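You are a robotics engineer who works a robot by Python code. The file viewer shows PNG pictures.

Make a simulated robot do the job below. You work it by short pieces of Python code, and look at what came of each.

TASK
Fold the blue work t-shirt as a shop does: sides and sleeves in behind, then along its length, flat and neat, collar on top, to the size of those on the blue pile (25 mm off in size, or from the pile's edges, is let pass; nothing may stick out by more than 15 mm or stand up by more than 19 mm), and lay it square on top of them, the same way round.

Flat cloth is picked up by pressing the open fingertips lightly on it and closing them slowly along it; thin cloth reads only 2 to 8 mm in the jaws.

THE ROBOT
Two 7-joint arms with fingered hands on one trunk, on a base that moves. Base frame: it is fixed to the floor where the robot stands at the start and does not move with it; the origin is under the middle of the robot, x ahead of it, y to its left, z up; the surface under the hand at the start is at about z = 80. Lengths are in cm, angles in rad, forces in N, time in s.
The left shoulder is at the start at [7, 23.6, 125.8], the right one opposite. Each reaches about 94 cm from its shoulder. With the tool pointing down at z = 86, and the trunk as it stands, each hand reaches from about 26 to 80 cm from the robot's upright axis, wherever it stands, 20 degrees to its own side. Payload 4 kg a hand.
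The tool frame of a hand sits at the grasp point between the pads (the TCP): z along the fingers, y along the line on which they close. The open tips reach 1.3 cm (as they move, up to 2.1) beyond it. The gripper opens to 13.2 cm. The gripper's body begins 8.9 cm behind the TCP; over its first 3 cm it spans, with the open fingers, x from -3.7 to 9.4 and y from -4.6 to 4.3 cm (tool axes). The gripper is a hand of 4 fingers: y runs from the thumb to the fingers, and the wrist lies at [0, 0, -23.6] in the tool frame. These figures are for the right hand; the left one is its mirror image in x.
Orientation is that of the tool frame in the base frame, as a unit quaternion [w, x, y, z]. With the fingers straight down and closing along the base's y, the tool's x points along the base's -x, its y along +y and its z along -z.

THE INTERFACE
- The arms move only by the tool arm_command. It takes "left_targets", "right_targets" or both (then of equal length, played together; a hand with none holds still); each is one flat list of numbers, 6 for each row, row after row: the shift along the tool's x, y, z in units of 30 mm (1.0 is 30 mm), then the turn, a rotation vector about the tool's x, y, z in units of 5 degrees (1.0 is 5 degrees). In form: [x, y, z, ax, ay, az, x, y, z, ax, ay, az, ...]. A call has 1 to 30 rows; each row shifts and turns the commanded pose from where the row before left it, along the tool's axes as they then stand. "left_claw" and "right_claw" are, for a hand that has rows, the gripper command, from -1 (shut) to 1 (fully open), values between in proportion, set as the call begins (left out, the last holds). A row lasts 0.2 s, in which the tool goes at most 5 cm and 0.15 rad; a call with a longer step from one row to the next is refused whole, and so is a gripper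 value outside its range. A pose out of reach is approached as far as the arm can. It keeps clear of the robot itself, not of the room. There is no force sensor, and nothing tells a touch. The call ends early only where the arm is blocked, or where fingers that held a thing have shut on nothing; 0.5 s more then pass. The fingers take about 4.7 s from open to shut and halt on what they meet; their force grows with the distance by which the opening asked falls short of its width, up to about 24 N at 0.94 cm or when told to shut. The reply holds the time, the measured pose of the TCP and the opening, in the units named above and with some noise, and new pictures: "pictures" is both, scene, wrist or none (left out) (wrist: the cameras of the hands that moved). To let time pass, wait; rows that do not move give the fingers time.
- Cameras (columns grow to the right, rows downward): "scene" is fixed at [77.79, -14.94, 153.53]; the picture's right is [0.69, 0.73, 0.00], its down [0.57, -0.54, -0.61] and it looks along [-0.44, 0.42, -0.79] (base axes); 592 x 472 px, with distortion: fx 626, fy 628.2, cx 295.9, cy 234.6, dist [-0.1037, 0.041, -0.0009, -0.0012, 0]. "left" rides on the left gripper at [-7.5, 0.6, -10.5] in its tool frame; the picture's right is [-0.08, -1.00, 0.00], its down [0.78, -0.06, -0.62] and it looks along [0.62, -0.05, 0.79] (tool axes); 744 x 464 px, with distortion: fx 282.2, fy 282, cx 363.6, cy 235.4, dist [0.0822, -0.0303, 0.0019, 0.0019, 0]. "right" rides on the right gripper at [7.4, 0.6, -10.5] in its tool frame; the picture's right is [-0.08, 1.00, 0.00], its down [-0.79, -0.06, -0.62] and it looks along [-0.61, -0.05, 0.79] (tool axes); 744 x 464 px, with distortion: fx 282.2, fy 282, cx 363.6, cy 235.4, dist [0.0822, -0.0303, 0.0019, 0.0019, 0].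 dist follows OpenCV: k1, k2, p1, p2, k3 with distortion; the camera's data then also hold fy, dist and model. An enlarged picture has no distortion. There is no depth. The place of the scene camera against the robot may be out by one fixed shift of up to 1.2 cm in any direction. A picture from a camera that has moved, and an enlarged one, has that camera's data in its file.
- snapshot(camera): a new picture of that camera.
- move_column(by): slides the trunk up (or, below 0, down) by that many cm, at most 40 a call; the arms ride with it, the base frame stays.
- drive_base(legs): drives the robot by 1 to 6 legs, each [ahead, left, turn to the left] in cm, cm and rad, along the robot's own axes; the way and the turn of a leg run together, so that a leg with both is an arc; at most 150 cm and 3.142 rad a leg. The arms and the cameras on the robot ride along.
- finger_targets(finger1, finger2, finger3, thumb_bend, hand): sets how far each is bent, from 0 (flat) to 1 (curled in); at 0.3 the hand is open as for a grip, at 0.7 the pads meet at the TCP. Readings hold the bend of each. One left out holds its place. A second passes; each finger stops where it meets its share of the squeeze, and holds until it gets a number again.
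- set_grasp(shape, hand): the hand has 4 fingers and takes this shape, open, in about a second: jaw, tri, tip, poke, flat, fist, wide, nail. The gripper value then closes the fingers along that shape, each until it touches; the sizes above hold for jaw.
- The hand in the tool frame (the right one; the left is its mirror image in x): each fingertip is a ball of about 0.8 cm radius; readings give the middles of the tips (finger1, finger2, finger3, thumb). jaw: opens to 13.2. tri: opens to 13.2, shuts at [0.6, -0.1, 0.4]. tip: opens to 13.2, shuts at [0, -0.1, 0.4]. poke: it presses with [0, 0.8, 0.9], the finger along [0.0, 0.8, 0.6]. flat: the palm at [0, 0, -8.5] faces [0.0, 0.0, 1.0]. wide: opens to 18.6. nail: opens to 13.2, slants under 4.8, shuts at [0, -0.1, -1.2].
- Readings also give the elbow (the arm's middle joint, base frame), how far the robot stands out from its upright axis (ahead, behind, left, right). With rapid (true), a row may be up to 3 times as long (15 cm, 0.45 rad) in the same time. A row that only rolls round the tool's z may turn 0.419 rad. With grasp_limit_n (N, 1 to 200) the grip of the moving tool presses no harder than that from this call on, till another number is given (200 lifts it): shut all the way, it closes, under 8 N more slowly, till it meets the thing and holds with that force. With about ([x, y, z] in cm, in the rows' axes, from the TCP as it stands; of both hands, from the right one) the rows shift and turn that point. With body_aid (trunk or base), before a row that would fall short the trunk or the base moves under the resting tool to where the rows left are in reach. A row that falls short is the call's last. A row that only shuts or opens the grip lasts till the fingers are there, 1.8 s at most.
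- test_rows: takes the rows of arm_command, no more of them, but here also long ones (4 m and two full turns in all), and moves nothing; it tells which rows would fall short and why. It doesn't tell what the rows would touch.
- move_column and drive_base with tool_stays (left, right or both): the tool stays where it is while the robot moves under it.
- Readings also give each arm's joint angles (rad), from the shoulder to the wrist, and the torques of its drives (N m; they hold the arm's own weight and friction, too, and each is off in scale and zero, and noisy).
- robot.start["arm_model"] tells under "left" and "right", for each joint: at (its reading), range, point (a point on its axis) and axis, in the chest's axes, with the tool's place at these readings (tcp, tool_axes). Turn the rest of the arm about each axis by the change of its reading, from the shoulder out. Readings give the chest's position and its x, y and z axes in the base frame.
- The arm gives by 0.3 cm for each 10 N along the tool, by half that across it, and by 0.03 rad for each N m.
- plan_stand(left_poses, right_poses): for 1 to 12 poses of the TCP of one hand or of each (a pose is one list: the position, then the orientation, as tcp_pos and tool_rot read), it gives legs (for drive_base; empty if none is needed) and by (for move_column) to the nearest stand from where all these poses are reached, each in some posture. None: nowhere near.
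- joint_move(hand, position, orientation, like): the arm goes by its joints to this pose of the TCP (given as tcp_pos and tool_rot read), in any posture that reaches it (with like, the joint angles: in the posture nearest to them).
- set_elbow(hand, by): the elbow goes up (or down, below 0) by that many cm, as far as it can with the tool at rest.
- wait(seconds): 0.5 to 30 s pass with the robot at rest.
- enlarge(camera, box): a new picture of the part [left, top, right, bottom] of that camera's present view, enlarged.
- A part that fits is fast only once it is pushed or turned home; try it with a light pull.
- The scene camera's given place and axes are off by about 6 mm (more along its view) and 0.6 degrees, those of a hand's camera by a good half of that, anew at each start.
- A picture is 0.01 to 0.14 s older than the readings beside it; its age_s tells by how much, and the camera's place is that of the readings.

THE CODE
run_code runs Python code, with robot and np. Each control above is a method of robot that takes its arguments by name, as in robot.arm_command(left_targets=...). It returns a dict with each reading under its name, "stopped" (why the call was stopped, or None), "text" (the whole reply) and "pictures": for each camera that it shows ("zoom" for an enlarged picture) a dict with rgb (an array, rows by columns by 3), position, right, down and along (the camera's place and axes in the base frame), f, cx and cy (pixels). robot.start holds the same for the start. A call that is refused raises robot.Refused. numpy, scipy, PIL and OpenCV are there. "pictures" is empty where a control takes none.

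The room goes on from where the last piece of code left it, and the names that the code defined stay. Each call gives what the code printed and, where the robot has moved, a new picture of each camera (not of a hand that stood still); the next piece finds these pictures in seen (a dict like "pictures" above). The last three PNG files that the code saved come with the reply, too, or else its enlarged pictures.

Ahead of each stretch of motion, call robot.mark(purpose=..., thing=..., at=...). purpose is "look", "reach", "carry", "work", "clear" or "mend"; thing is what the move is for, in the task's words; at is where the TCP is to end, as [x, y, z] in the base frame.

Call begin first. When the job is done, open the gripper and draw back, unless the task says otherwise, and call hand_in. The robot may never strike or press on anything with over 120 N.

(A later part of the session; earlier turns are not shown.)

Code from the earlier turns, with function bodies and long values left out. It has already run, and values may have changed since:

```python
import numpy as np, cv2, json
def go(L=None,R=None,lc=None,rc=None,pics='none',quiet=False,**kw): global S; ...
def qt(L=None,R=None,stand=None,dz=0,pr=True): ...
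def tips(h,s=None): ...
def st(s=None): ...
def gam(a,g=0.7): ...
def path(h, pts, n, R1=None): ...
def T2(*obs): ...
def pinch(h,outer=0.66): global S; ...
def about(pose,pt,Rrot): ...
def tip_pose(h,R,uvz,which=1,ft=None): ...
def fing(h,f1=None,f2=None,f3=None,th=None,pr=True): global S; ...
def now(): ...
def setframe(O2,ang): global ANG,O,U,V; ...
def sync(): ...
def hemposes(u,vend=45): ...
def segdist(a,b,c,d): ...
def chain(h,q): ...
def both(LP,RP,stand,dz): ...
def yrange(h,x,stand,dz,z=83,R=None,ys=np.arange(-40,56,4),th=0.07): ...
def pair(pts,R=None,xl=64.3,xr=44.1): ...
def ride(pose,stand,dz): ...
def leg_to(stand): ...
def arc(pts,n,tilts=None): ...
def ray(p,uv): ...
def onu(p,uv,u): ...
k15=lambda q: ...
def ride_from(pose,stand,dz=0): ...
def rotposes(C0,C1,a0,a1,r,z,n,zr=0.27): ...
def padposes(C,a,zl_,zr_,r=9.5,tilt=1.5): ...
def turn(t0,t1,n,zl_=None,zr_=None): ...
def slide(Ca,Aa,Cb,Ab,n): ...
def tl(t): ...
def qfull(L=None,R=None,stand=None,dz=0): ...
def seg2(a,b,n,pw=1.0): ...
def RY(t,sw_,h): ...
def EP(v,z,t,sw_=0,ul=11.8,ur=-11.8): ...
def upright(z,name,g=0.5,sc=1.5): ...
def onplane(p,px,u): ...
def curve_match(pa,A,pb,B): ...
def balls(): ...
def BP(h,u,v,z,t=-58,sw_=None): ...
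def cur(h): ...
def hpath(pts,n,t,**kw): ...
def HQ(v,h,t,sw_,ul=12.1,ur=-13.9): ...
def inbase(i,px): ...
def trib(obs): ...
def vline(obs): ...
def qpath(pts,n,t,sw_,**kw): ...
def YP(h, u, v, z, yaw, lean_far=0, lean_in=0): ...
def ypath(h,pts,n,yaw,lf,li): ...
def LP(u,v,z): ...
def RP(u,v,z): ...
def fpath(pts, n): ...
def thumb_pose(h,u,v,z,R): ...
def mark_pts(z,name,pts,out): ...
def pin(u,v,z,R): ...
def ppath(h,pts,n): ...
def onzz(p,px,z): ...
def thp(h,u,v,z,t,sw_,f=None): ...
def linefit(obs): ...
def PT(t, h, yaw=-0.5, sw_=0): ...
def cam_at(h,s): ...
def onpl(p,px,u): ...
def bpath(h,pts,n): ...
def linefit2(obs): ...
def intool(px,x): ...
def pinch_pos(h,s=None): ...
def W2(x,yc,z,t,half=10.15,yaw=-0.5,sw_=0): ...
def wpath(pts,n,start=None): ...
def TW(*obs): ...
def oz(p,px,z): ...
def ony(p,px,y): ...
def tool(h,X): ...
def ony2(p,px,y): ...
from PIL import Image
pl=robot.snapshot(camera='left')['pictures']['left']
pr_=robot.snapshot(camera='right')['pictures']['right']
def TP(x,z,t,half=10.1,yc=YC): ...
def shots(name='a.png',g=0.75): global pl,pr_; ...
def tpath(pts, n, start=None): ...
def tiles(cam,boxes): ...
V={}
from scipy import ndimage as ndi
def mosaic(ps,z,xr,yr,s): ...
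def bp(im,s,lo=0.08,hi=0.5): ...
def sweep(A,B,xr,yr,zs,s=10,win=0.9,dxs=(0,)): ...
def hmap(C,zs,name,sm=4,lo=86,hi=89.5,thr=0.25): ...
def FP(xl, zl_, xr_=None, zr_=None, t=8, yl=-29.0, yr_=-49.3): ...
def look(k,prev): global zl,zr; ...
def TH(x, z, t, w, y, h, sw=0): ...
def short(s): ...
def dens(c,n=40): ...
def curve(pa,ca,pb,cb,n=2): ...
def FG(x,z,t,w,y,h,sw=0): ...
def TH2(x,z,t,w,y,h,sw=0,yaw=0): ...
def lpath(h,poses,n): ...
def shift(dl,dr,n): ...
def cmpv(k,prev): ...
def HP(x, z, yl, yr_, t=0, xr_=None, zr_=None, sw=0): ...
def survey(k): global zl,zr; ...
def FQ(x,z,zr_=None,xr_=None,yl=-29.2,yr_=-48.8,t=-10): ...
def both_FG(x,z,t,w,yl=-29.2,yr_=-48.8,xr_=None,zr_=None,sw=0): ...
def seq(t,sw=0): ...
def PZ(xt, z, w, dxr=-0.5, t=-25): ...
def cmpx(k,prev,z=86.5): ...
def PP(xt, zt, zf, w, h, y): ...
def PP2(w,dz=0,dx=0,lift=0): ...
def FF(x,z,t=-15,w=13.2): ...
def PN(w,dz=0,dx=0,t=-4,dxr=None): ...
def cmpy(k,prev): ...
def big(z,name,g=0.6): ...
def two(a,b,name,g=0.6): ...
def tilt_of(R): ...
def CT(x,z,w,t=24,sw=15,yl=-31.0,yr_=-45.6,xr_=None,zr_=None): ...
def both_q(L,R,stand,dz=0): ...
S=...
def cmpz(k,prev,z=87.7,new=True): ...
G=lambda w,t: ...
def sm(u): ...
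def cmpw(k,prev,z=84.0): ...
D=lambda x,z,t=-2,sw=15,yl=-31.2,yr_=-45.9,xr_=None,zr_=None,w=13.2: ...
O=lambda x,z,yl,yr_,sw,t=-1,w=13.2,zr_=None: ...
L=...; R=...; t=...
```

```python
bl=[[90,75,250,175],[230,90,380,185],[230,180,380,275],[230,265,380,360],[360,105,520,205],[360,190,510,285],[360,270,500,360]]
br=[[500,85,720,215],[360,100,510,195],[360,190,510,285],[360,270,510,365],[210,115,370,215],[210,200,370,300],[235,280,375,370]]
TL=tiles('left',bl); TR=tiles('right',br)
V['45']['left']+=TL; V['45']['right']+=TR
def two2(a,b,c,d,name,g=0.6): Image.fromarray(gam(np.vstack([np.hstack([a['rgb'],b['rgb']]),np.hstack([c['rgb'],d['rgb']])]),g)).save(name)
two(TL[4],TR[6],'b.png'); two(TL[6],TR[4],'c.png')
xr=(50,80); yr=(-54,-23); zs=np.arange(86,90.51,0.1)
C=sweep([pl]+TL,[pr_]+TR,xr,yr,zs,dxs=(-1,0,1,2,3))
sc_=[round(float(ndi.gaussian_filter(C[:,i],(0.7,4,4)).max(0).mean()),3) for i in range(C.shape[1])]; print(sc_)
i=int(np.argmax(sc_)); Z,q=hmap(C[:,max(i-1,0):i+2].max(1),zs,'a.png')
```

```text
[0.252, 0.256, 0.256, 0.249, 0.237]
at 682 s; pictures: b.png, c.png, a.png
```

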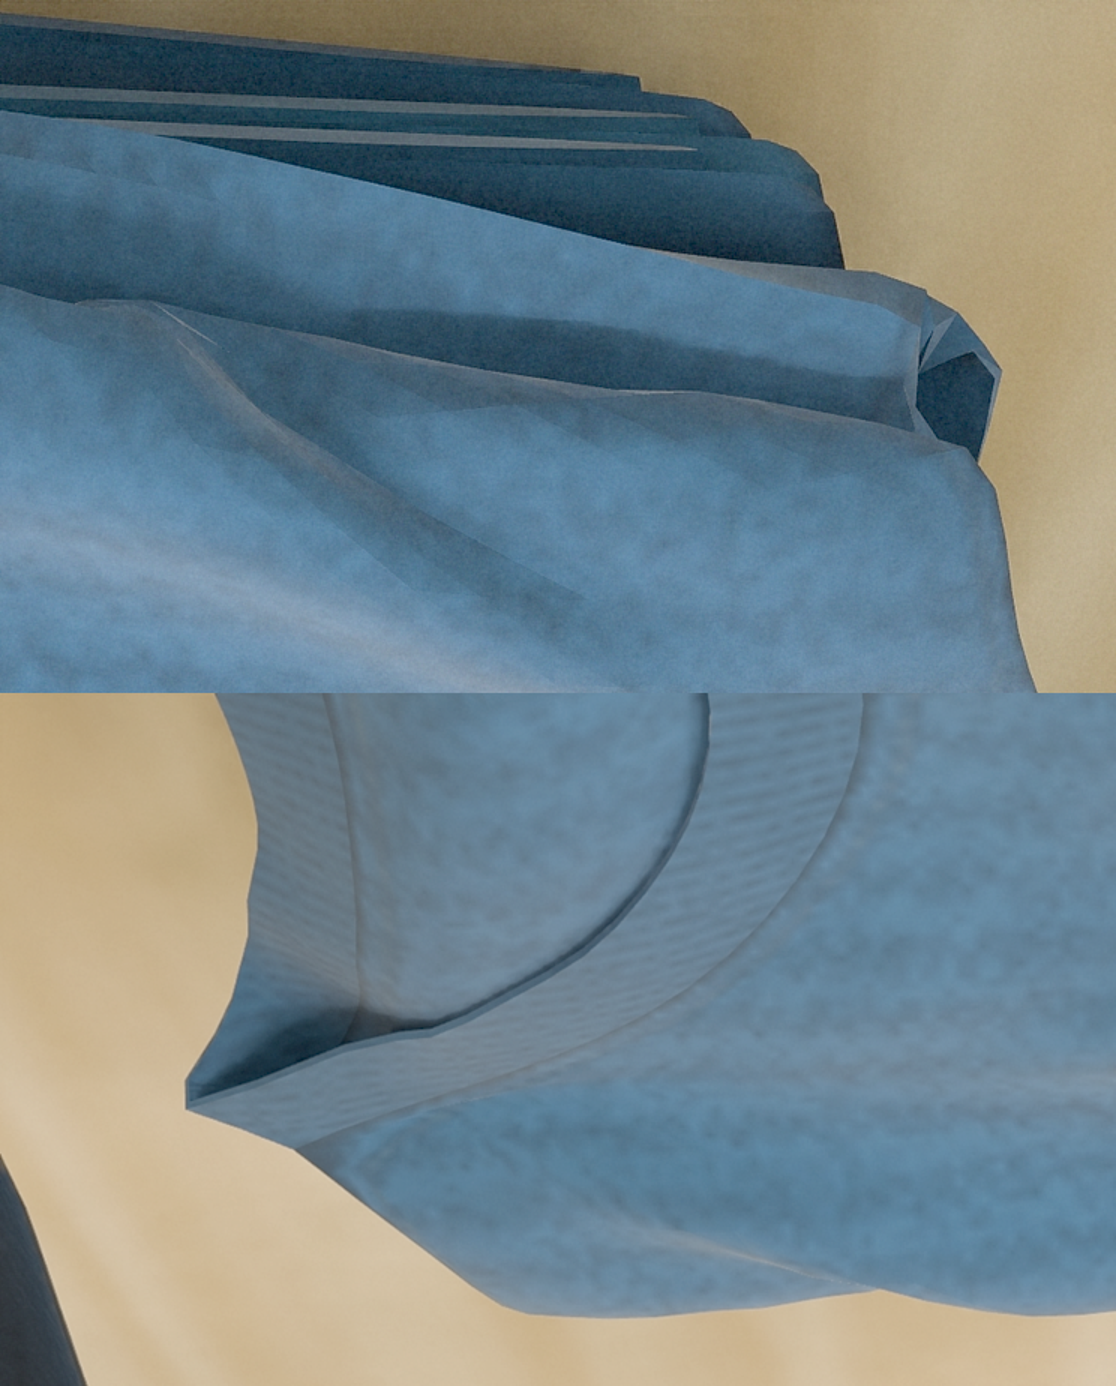

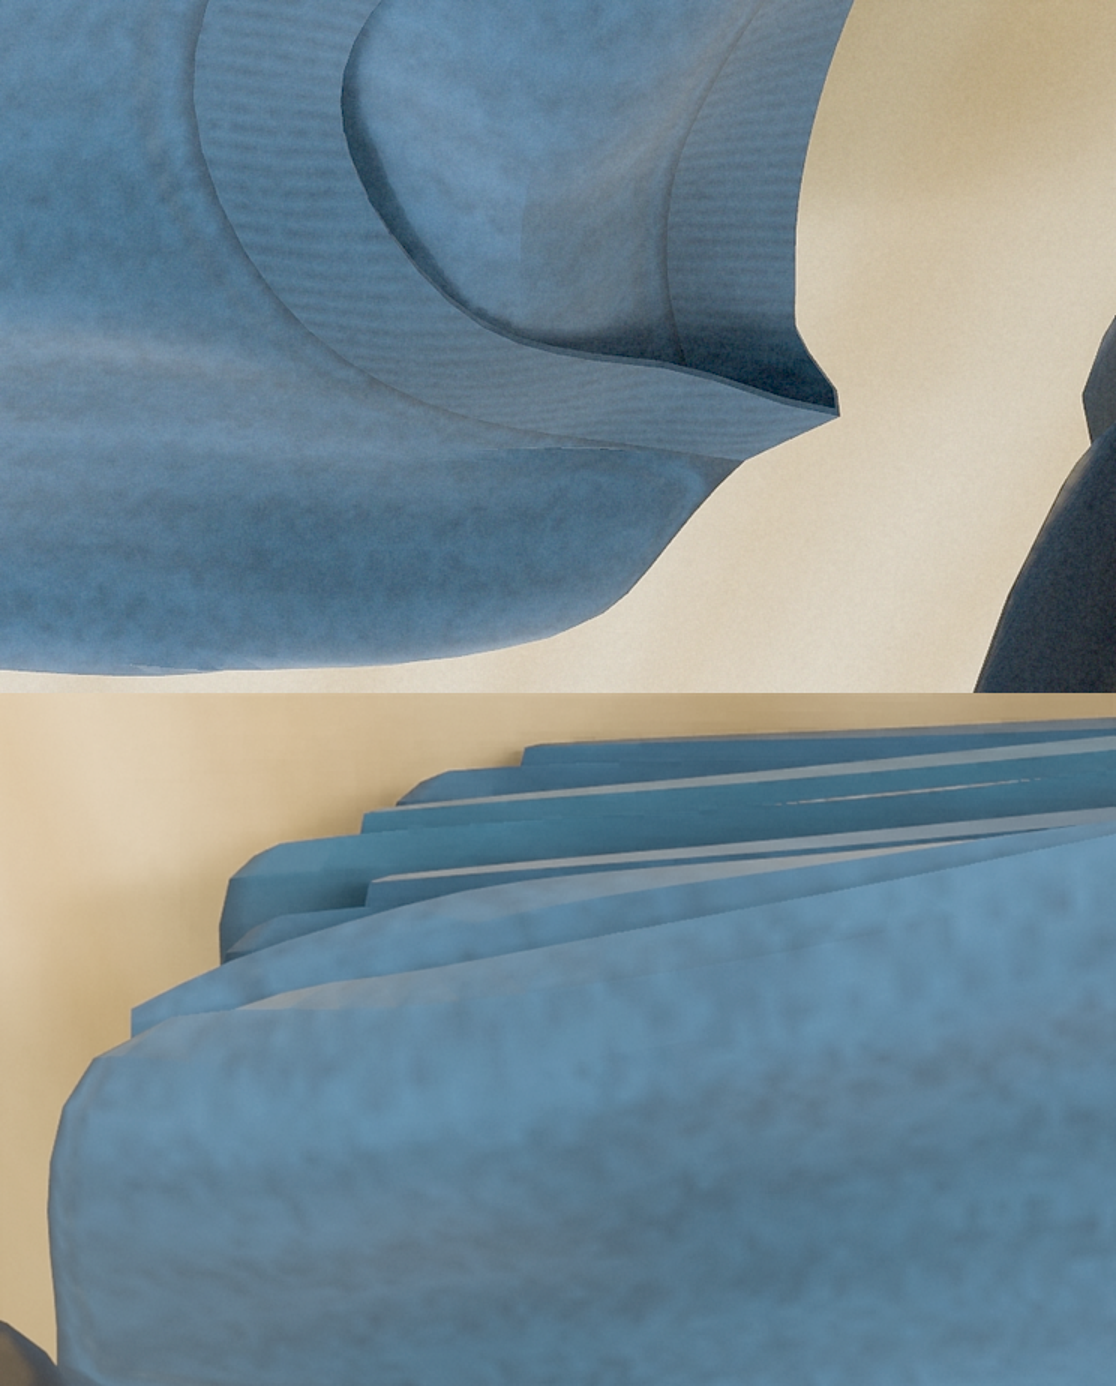

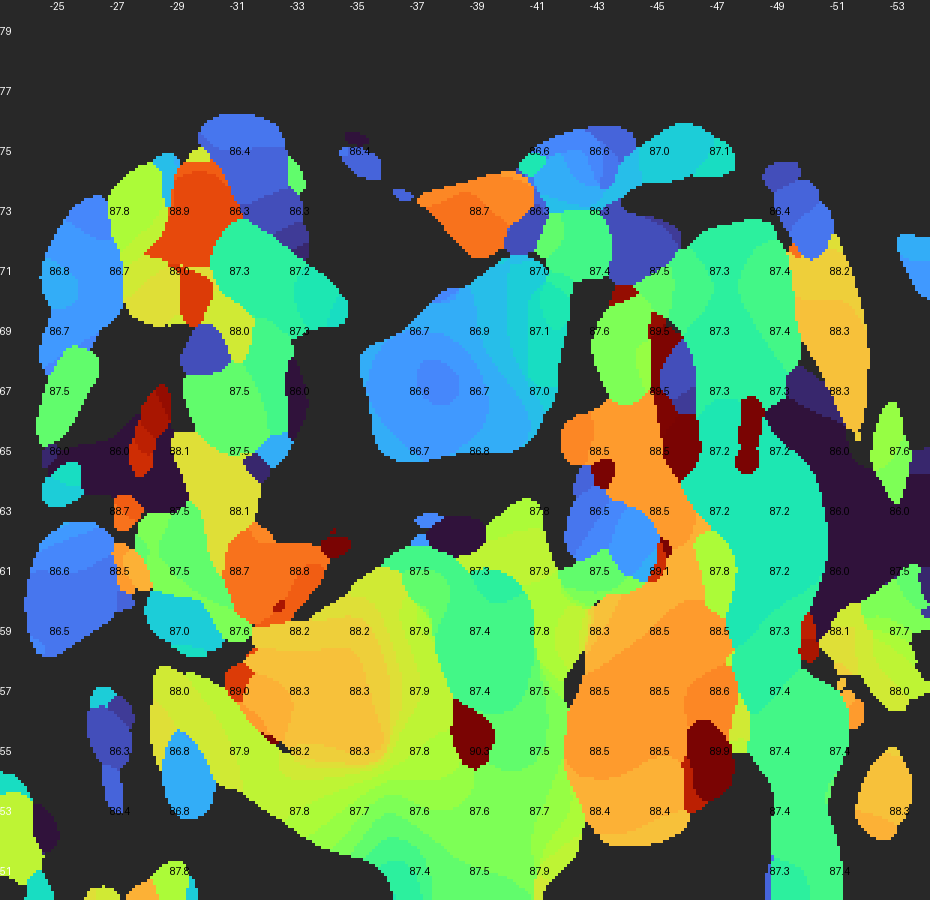

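```python
robot.mark(purpose='work',thing='blue work t-shirt (smooth the collar and shoulders)',at=[65,-38.5,89.2])
T2=lambda x,z,yl,yr_,sw,t=10,xr_=None,zr_=None: [TH(x,z,t,13.2,yl,'left',sw),TH(x if xr_ is None else xr_,z if zr_ is None else zr_,t,13.2,yr_,'right',sw)]
L,R=tpath([T2(72.3,91.5,-30.2,-46.8,13,t=8),T2(72.4,89.3,-31.1,-45.7,15),T2(72.4,87.5,-31.1,-45.7,15)],14)
t=qt(L,R,pr=False); print(t[:200])
if 'every row' in t:
    go(L,R,quiet=True); st()
    for h in ['left','right']: print(tips(h)[[1,3]])
    shots('c.png'); V['46']=dict(left=[pl],right=[pr_])
```

```text
every row is in reach
left cmd z 89.17 z 89.23 tips z [91.47 90.04 92.78 87.61] ft [10.1  -1.11  7.35  0.47 10.22 -1.24 -7.53  0.32] w 13.01 tq [25.69, -1.83, 6.45, 1.34, 0.66, 0.14, 0.03]
right cmd z 89.17 z 89.30 tips z [91.6  90.12 92.79 87.67] ft [10.26 -1.2   7.42  0.46 10.23 -1.2  -7.56  0.35] w 13.12 tq [18.68, -1.24, 7.77, 1.45, 0.18, 0.05, 0.1]
[[ 57.63 -31.    90.04]
 [ 72.31 -31.    87.61]]
[[ 57.59 -45.72  90.12]
 [ 72.37 -45.64  87.67]]
at 685 s; pictures: scene, right, left, c.png
```

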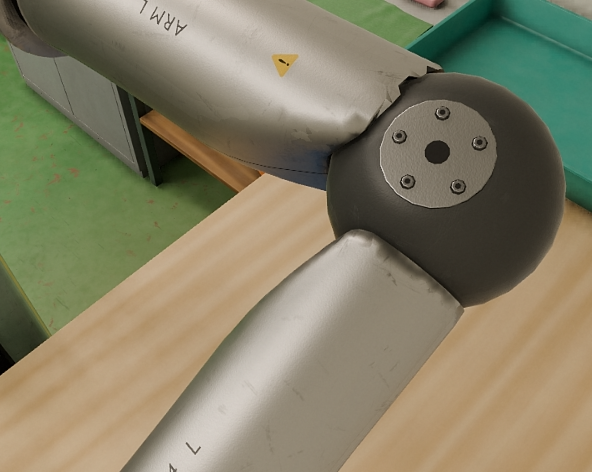

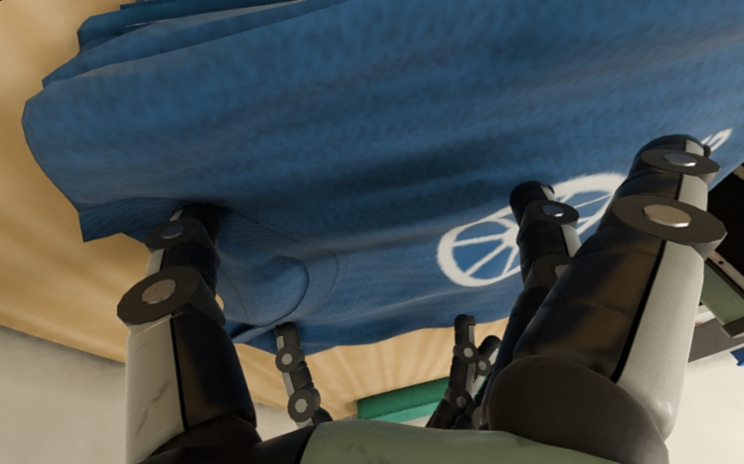

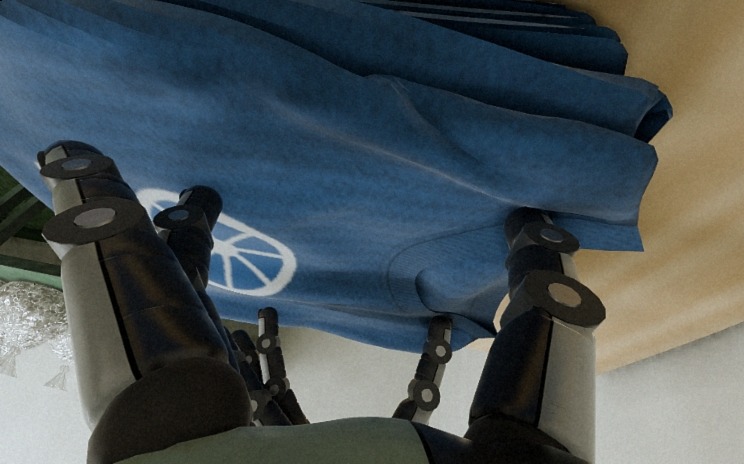

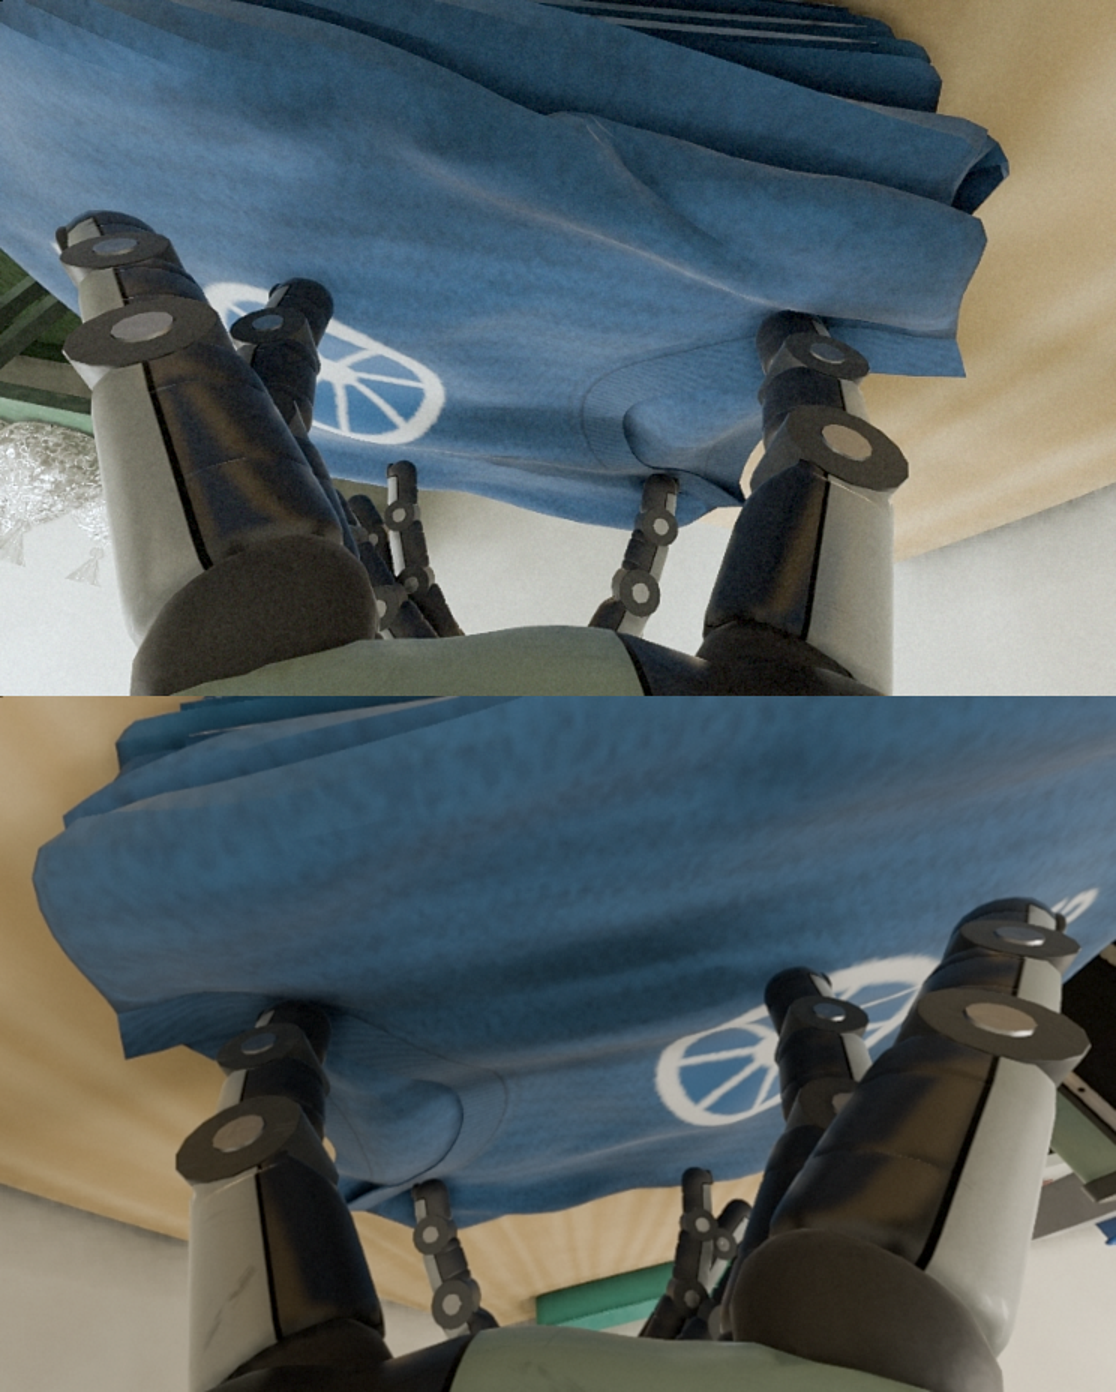

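```python
L,R=tpath([T2(72.2,87.33,-31.1,-45.7,15,xr_=72.3,zr_=87.33),T2(71.1,87.33,-31.0,-45.8,15,xr_=71.7,zr_=87.33)],8)
go(L,R,quiet=True); st()
for h in ['left','right']: print(tips(h)[[1,3]])
cmpz('47','46',z=87.3)
```

```text
left cmd z 89.00 z 89.06 tips z [91.3  89.87 92.61 87.41] ft [10.1  -1.11  7.35  0.47 10.22 -1.24 -7.39  0.39] w 13.01 tq [25.94, -0.75, 6.24, 1.85, 0.47, 0.31, 0.04]
right cmd z 89.00 z 89.14 tips z [91.35 89.9  92.54 87.62] ft [10.26 -1.2   7.42  0.46 10.23 -1.2  -7.61  0.29] w 13.16 tq [16.84, -2.01, 6.28, 1.94, -0.7, 0.6, 0.24]
[[ 56.38 -30.84  89.87]
 [ 70.91 -30.91  87.41]]
[[ 57.07 -45.83  89.9 ]
 [ 71.93 -45.79  87.62]]
at 688 s; pictures: scene, right, left, c.png, a.png
```

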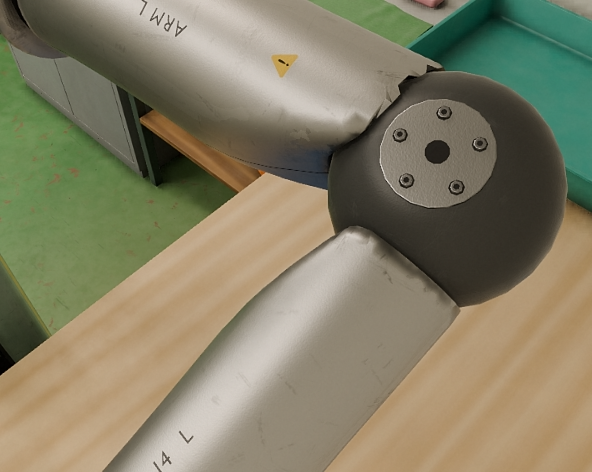

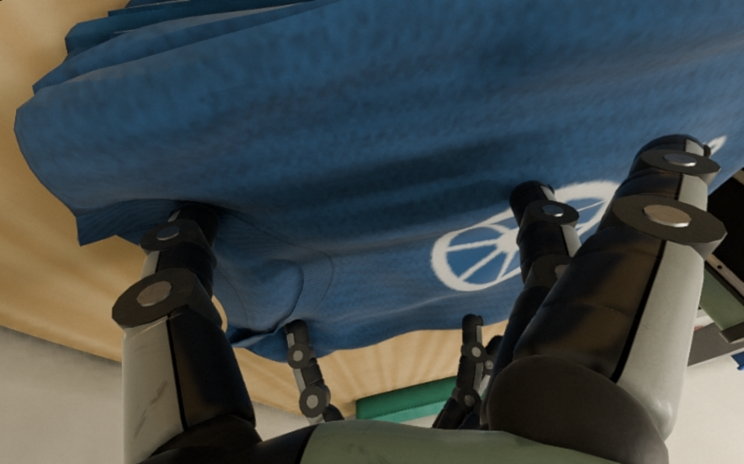

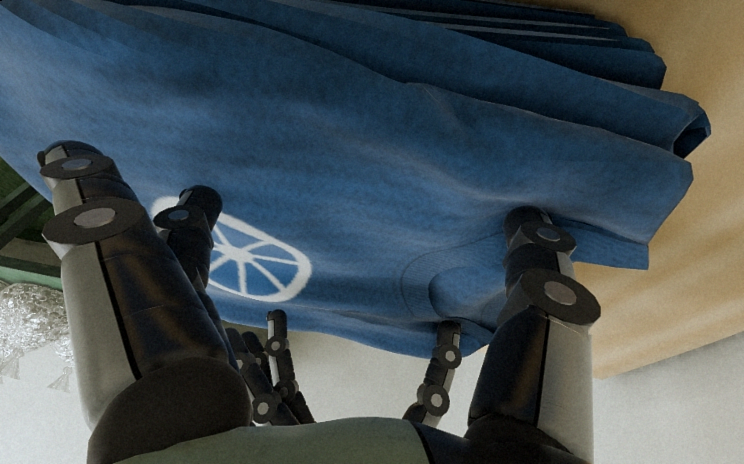

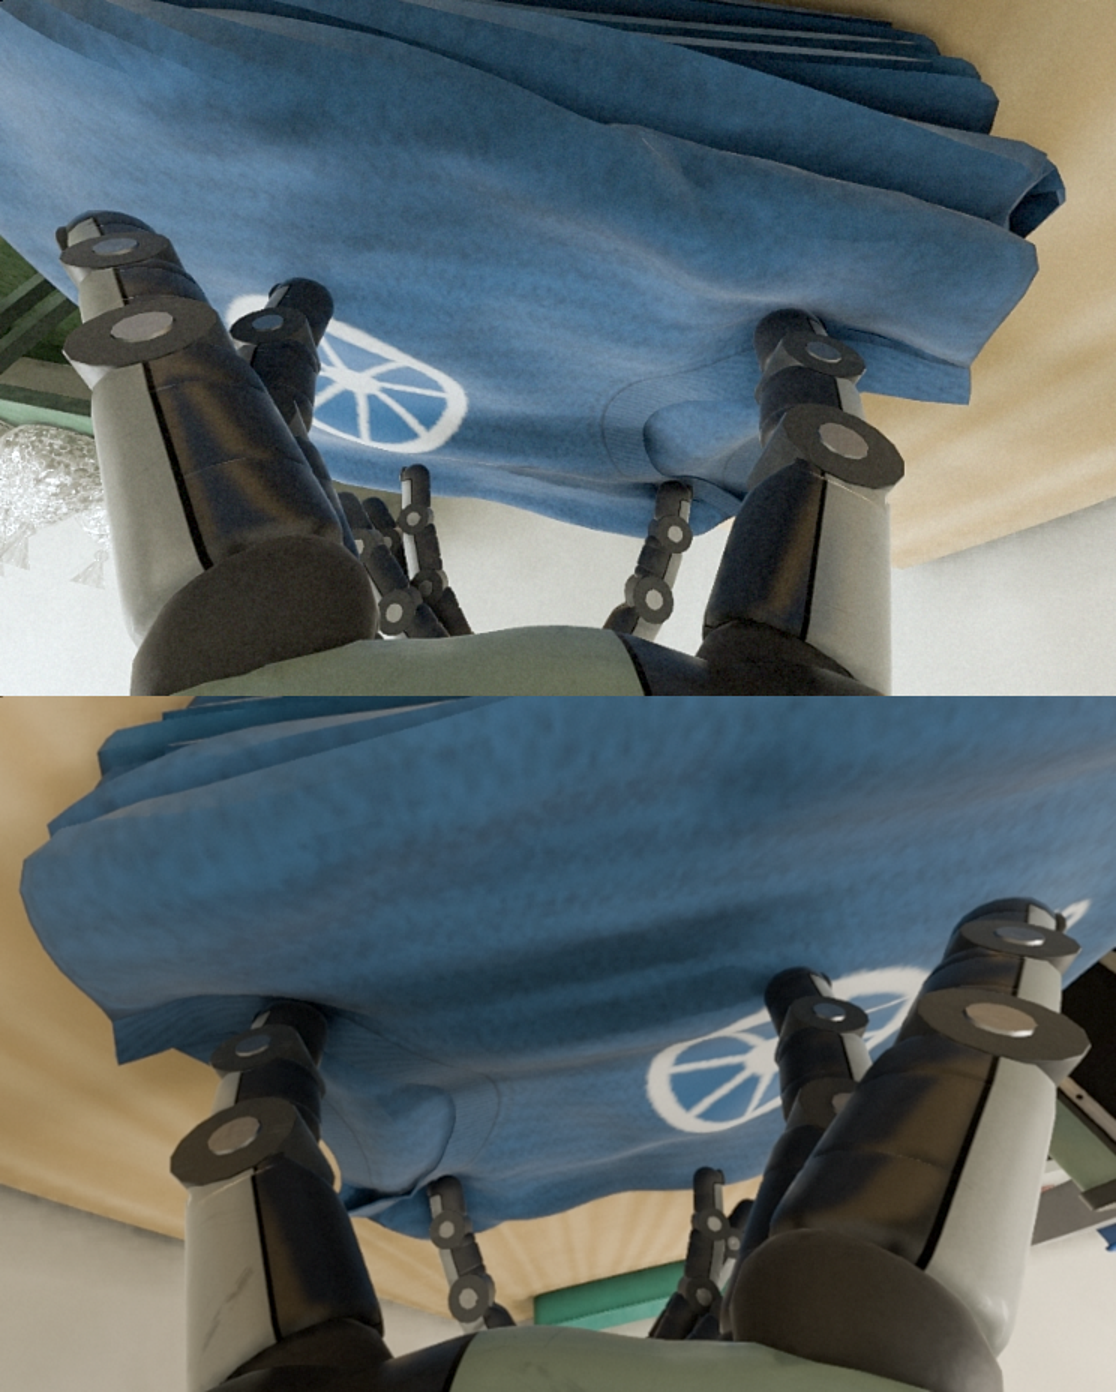

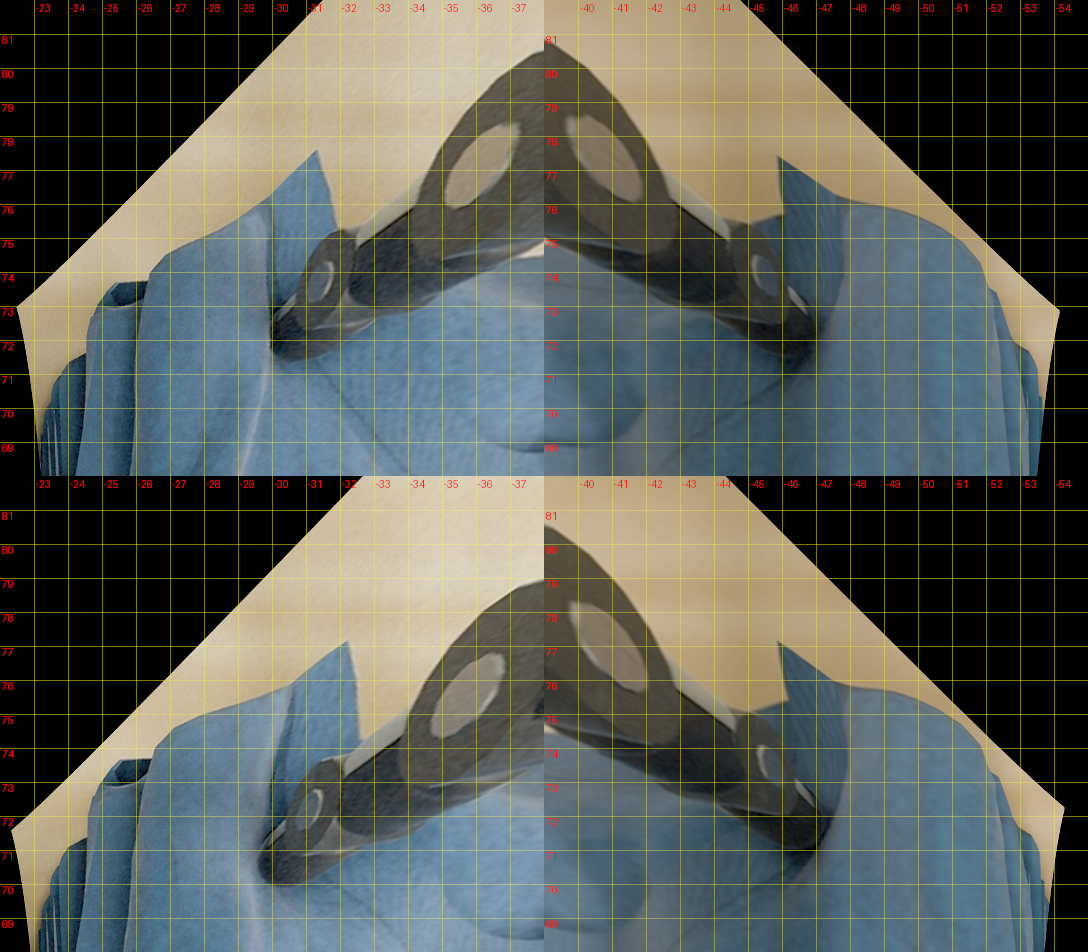

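```python
L,R=tpath([T2(70.6,88.15,-30.4,-46.6,13,xr_=71.0),T2(69.8,88.1,-28.8,-48.6,7,t=8,xr_=70.2),T2(69.4,87.7,-27.6,-50.0,2,t=7,xr_=69.8,zr_=87.9),T2(69.4,87.55,-26.6,-50.6,0,t=7,xr_=69.8,zr_=87.7)],14)
L+=[L[-1]]*2; R+=[R[-1]]*2
t=qt(L,R,pr=False); print(t[:200])
if 'every row' in t:
    go(L,R,quiet=True); st()
    robot.mark(purpose='clear',thing='blue work t-shirt (lift the hands off)',at=[69,-39,97.5])
    L,R=tpath([T2(69.6,91,-26.4,-51,0,t=6),TP(68,97.5,0,14)],10); t=qt(L,R,pr=False); print(t[:200])
    if 'every row' in t:
        go(L,R,quiet=True); print(S['left_elbow']); survey('48')
```

```text
every row is in reach
left cmd z 88.85 z 88.94 tips z [91.3  89.39 91.44 87.7 ] ft [10.1  -1.11  7.35  0.47 10.22 -1.24 -7.64  0.29] w 12.98 tq [24.2, -1.31, 5.28, 1.27, -0.29, 0.31, 0.09]
right cmd z 89.00 z 89.08 tips z [91.43 89.47 91.45 87.92] ft [10.26 -1.2   7.42  0.46 10.23 -1.2  -7.61  0.29] w 13.07 tq [18.17, -0.89, 7.08, 1.48, -0.49, 0.05, 0.13]
every row is in reach
[67.59, 0.99, 140.8]
at 694 s; pictures: scene, right, left, x2.png, c.png, a.png
```

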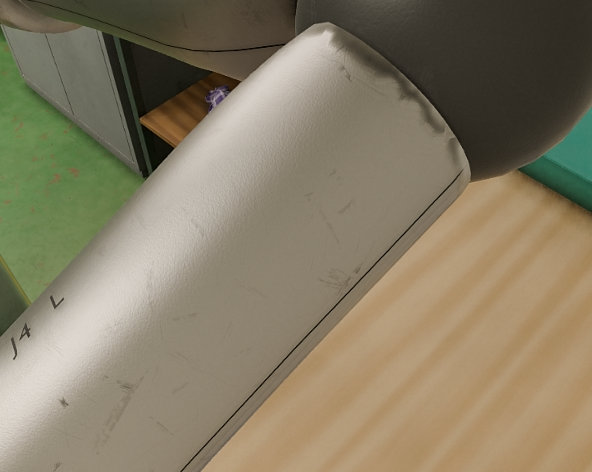

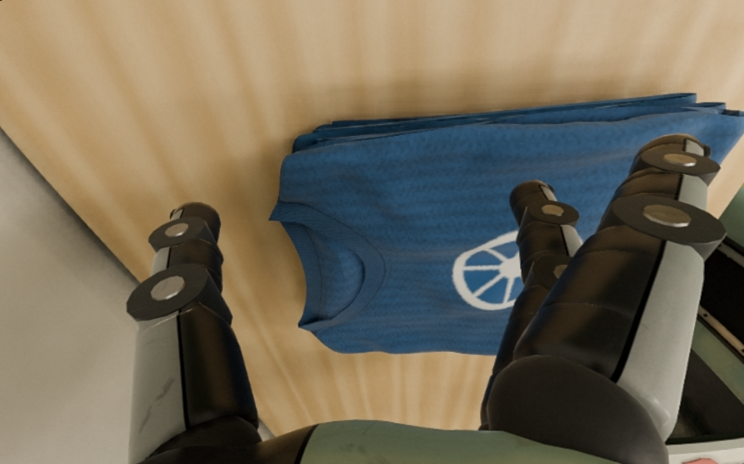

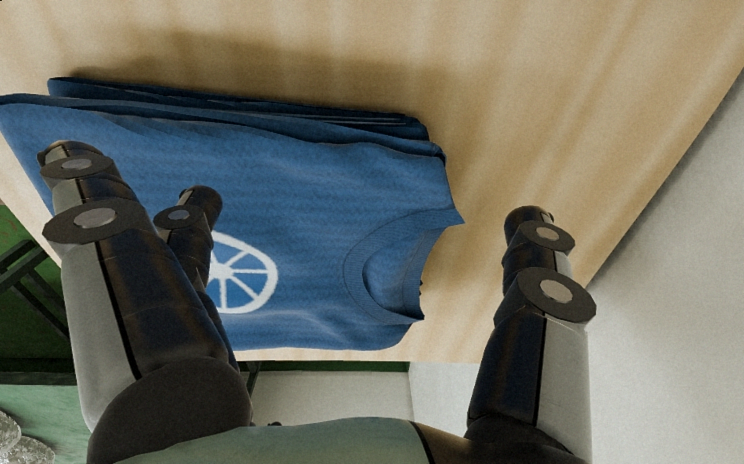

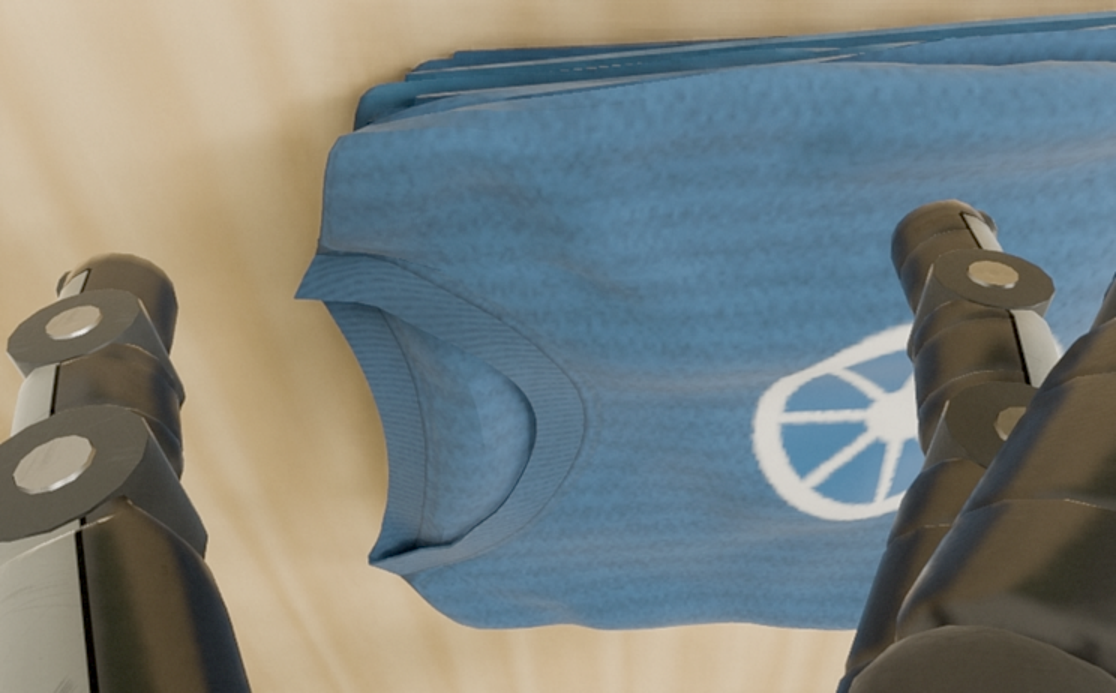

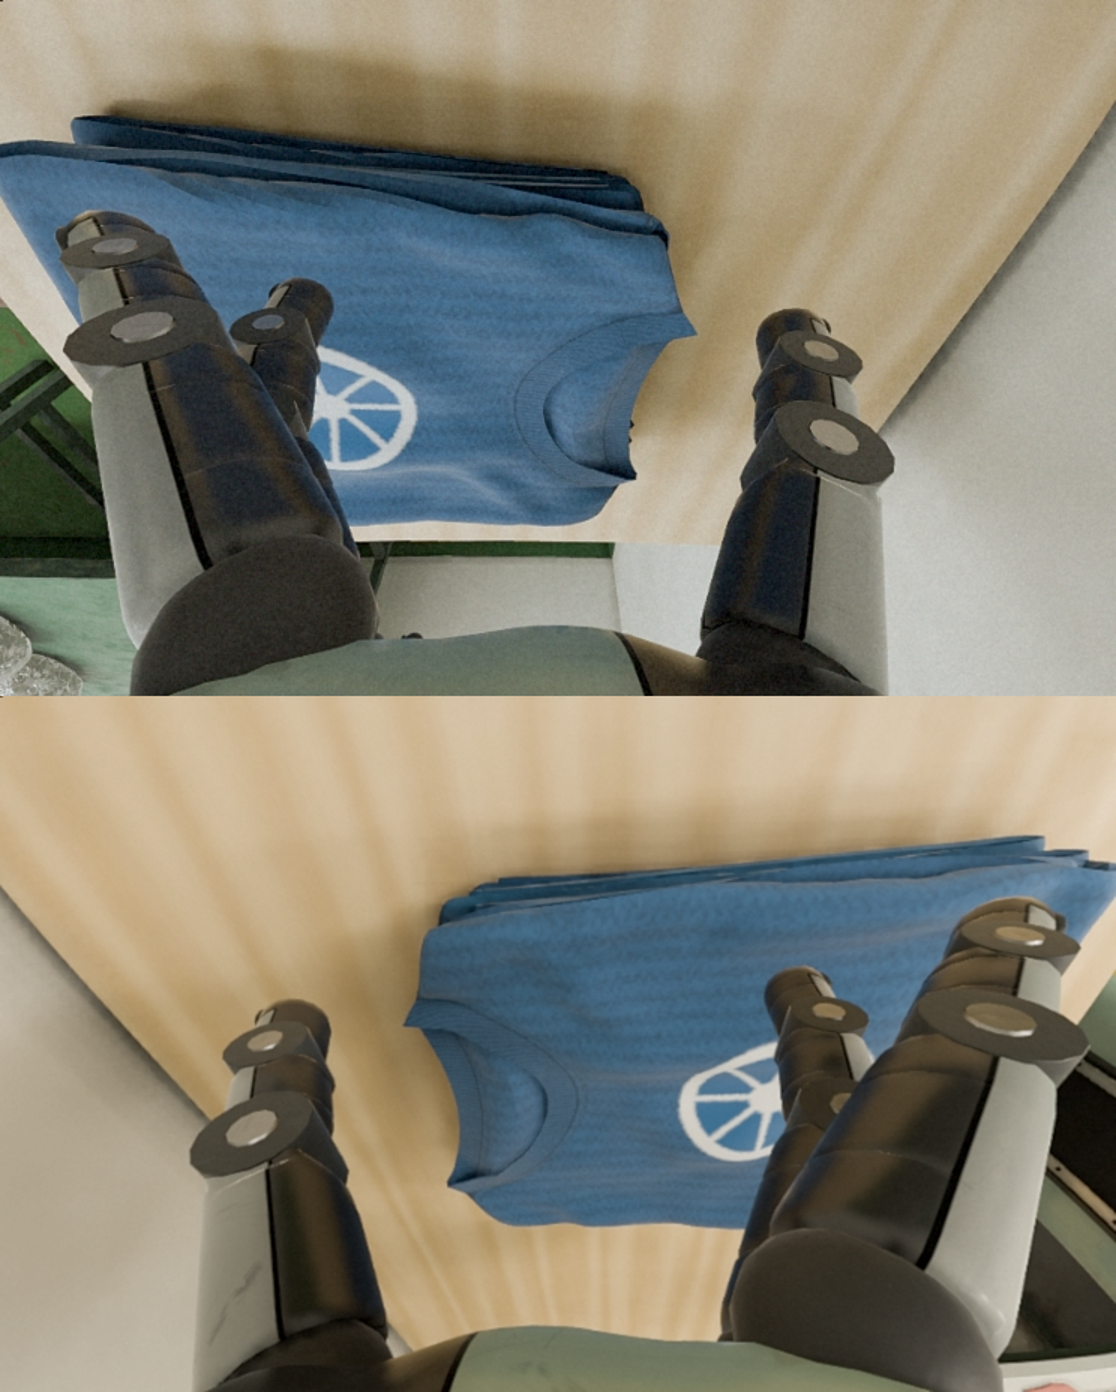

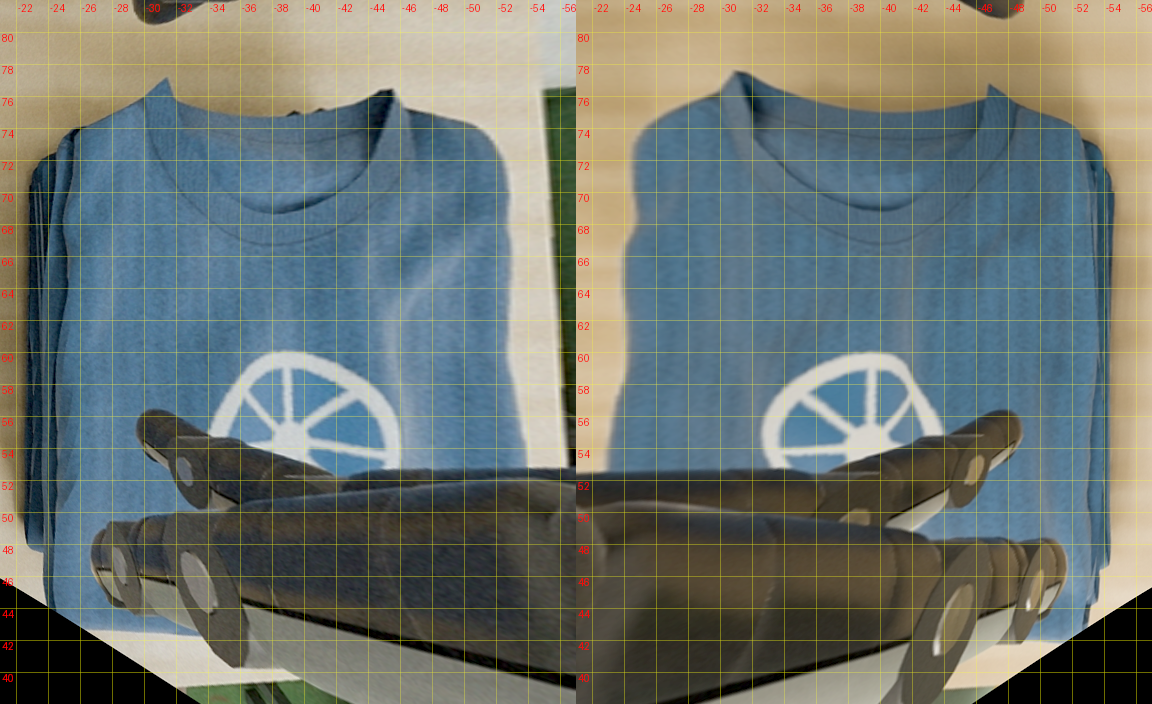

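```python
bl=[[0,70,200,175],[200,90,350,185],[200,180,350,275],[220,265,370,360],[340,105,500,205],[330,185,480,280],[330,270,470,360]]
br=[[560,75,744,190],[390,100,540,195],[390,190,540,285],[380,270,530,365],[255,115,415,215],[250,185,410,285],[270,275,410,365]]
TL=tiles('left',bl); TR=tiles('right',br)
V['48']['left']+=TL; V['48']['right']+=TR
two(TL[5],TR[6],'b.png'); two(TL[6],TR[5],'c.png')
xr=(52,80); yr=(-54,-23); zs=np.arange(86,90.51,0.1)
C=sweep([pl]+TL,[pr_]+TR,xr,yr,zs,dxs=(-1,0,1,2,3))
sc_=[round(float(ndi.gaussian_filter(C[:,i],(0.7,4,4)).max(0).mean()),3) for i in range(C.shape[1])]; print(sc_)
i=int(np.argmax(sc_)); Z,q=hmap(C[:,max(i-1,0):i+2].max(1),zs,'a.png')
```

```text
[0.246, 0.252, 0.244, 0.228, 0.212]
at 694 s; pictures: b.png, c.png, a.png
```

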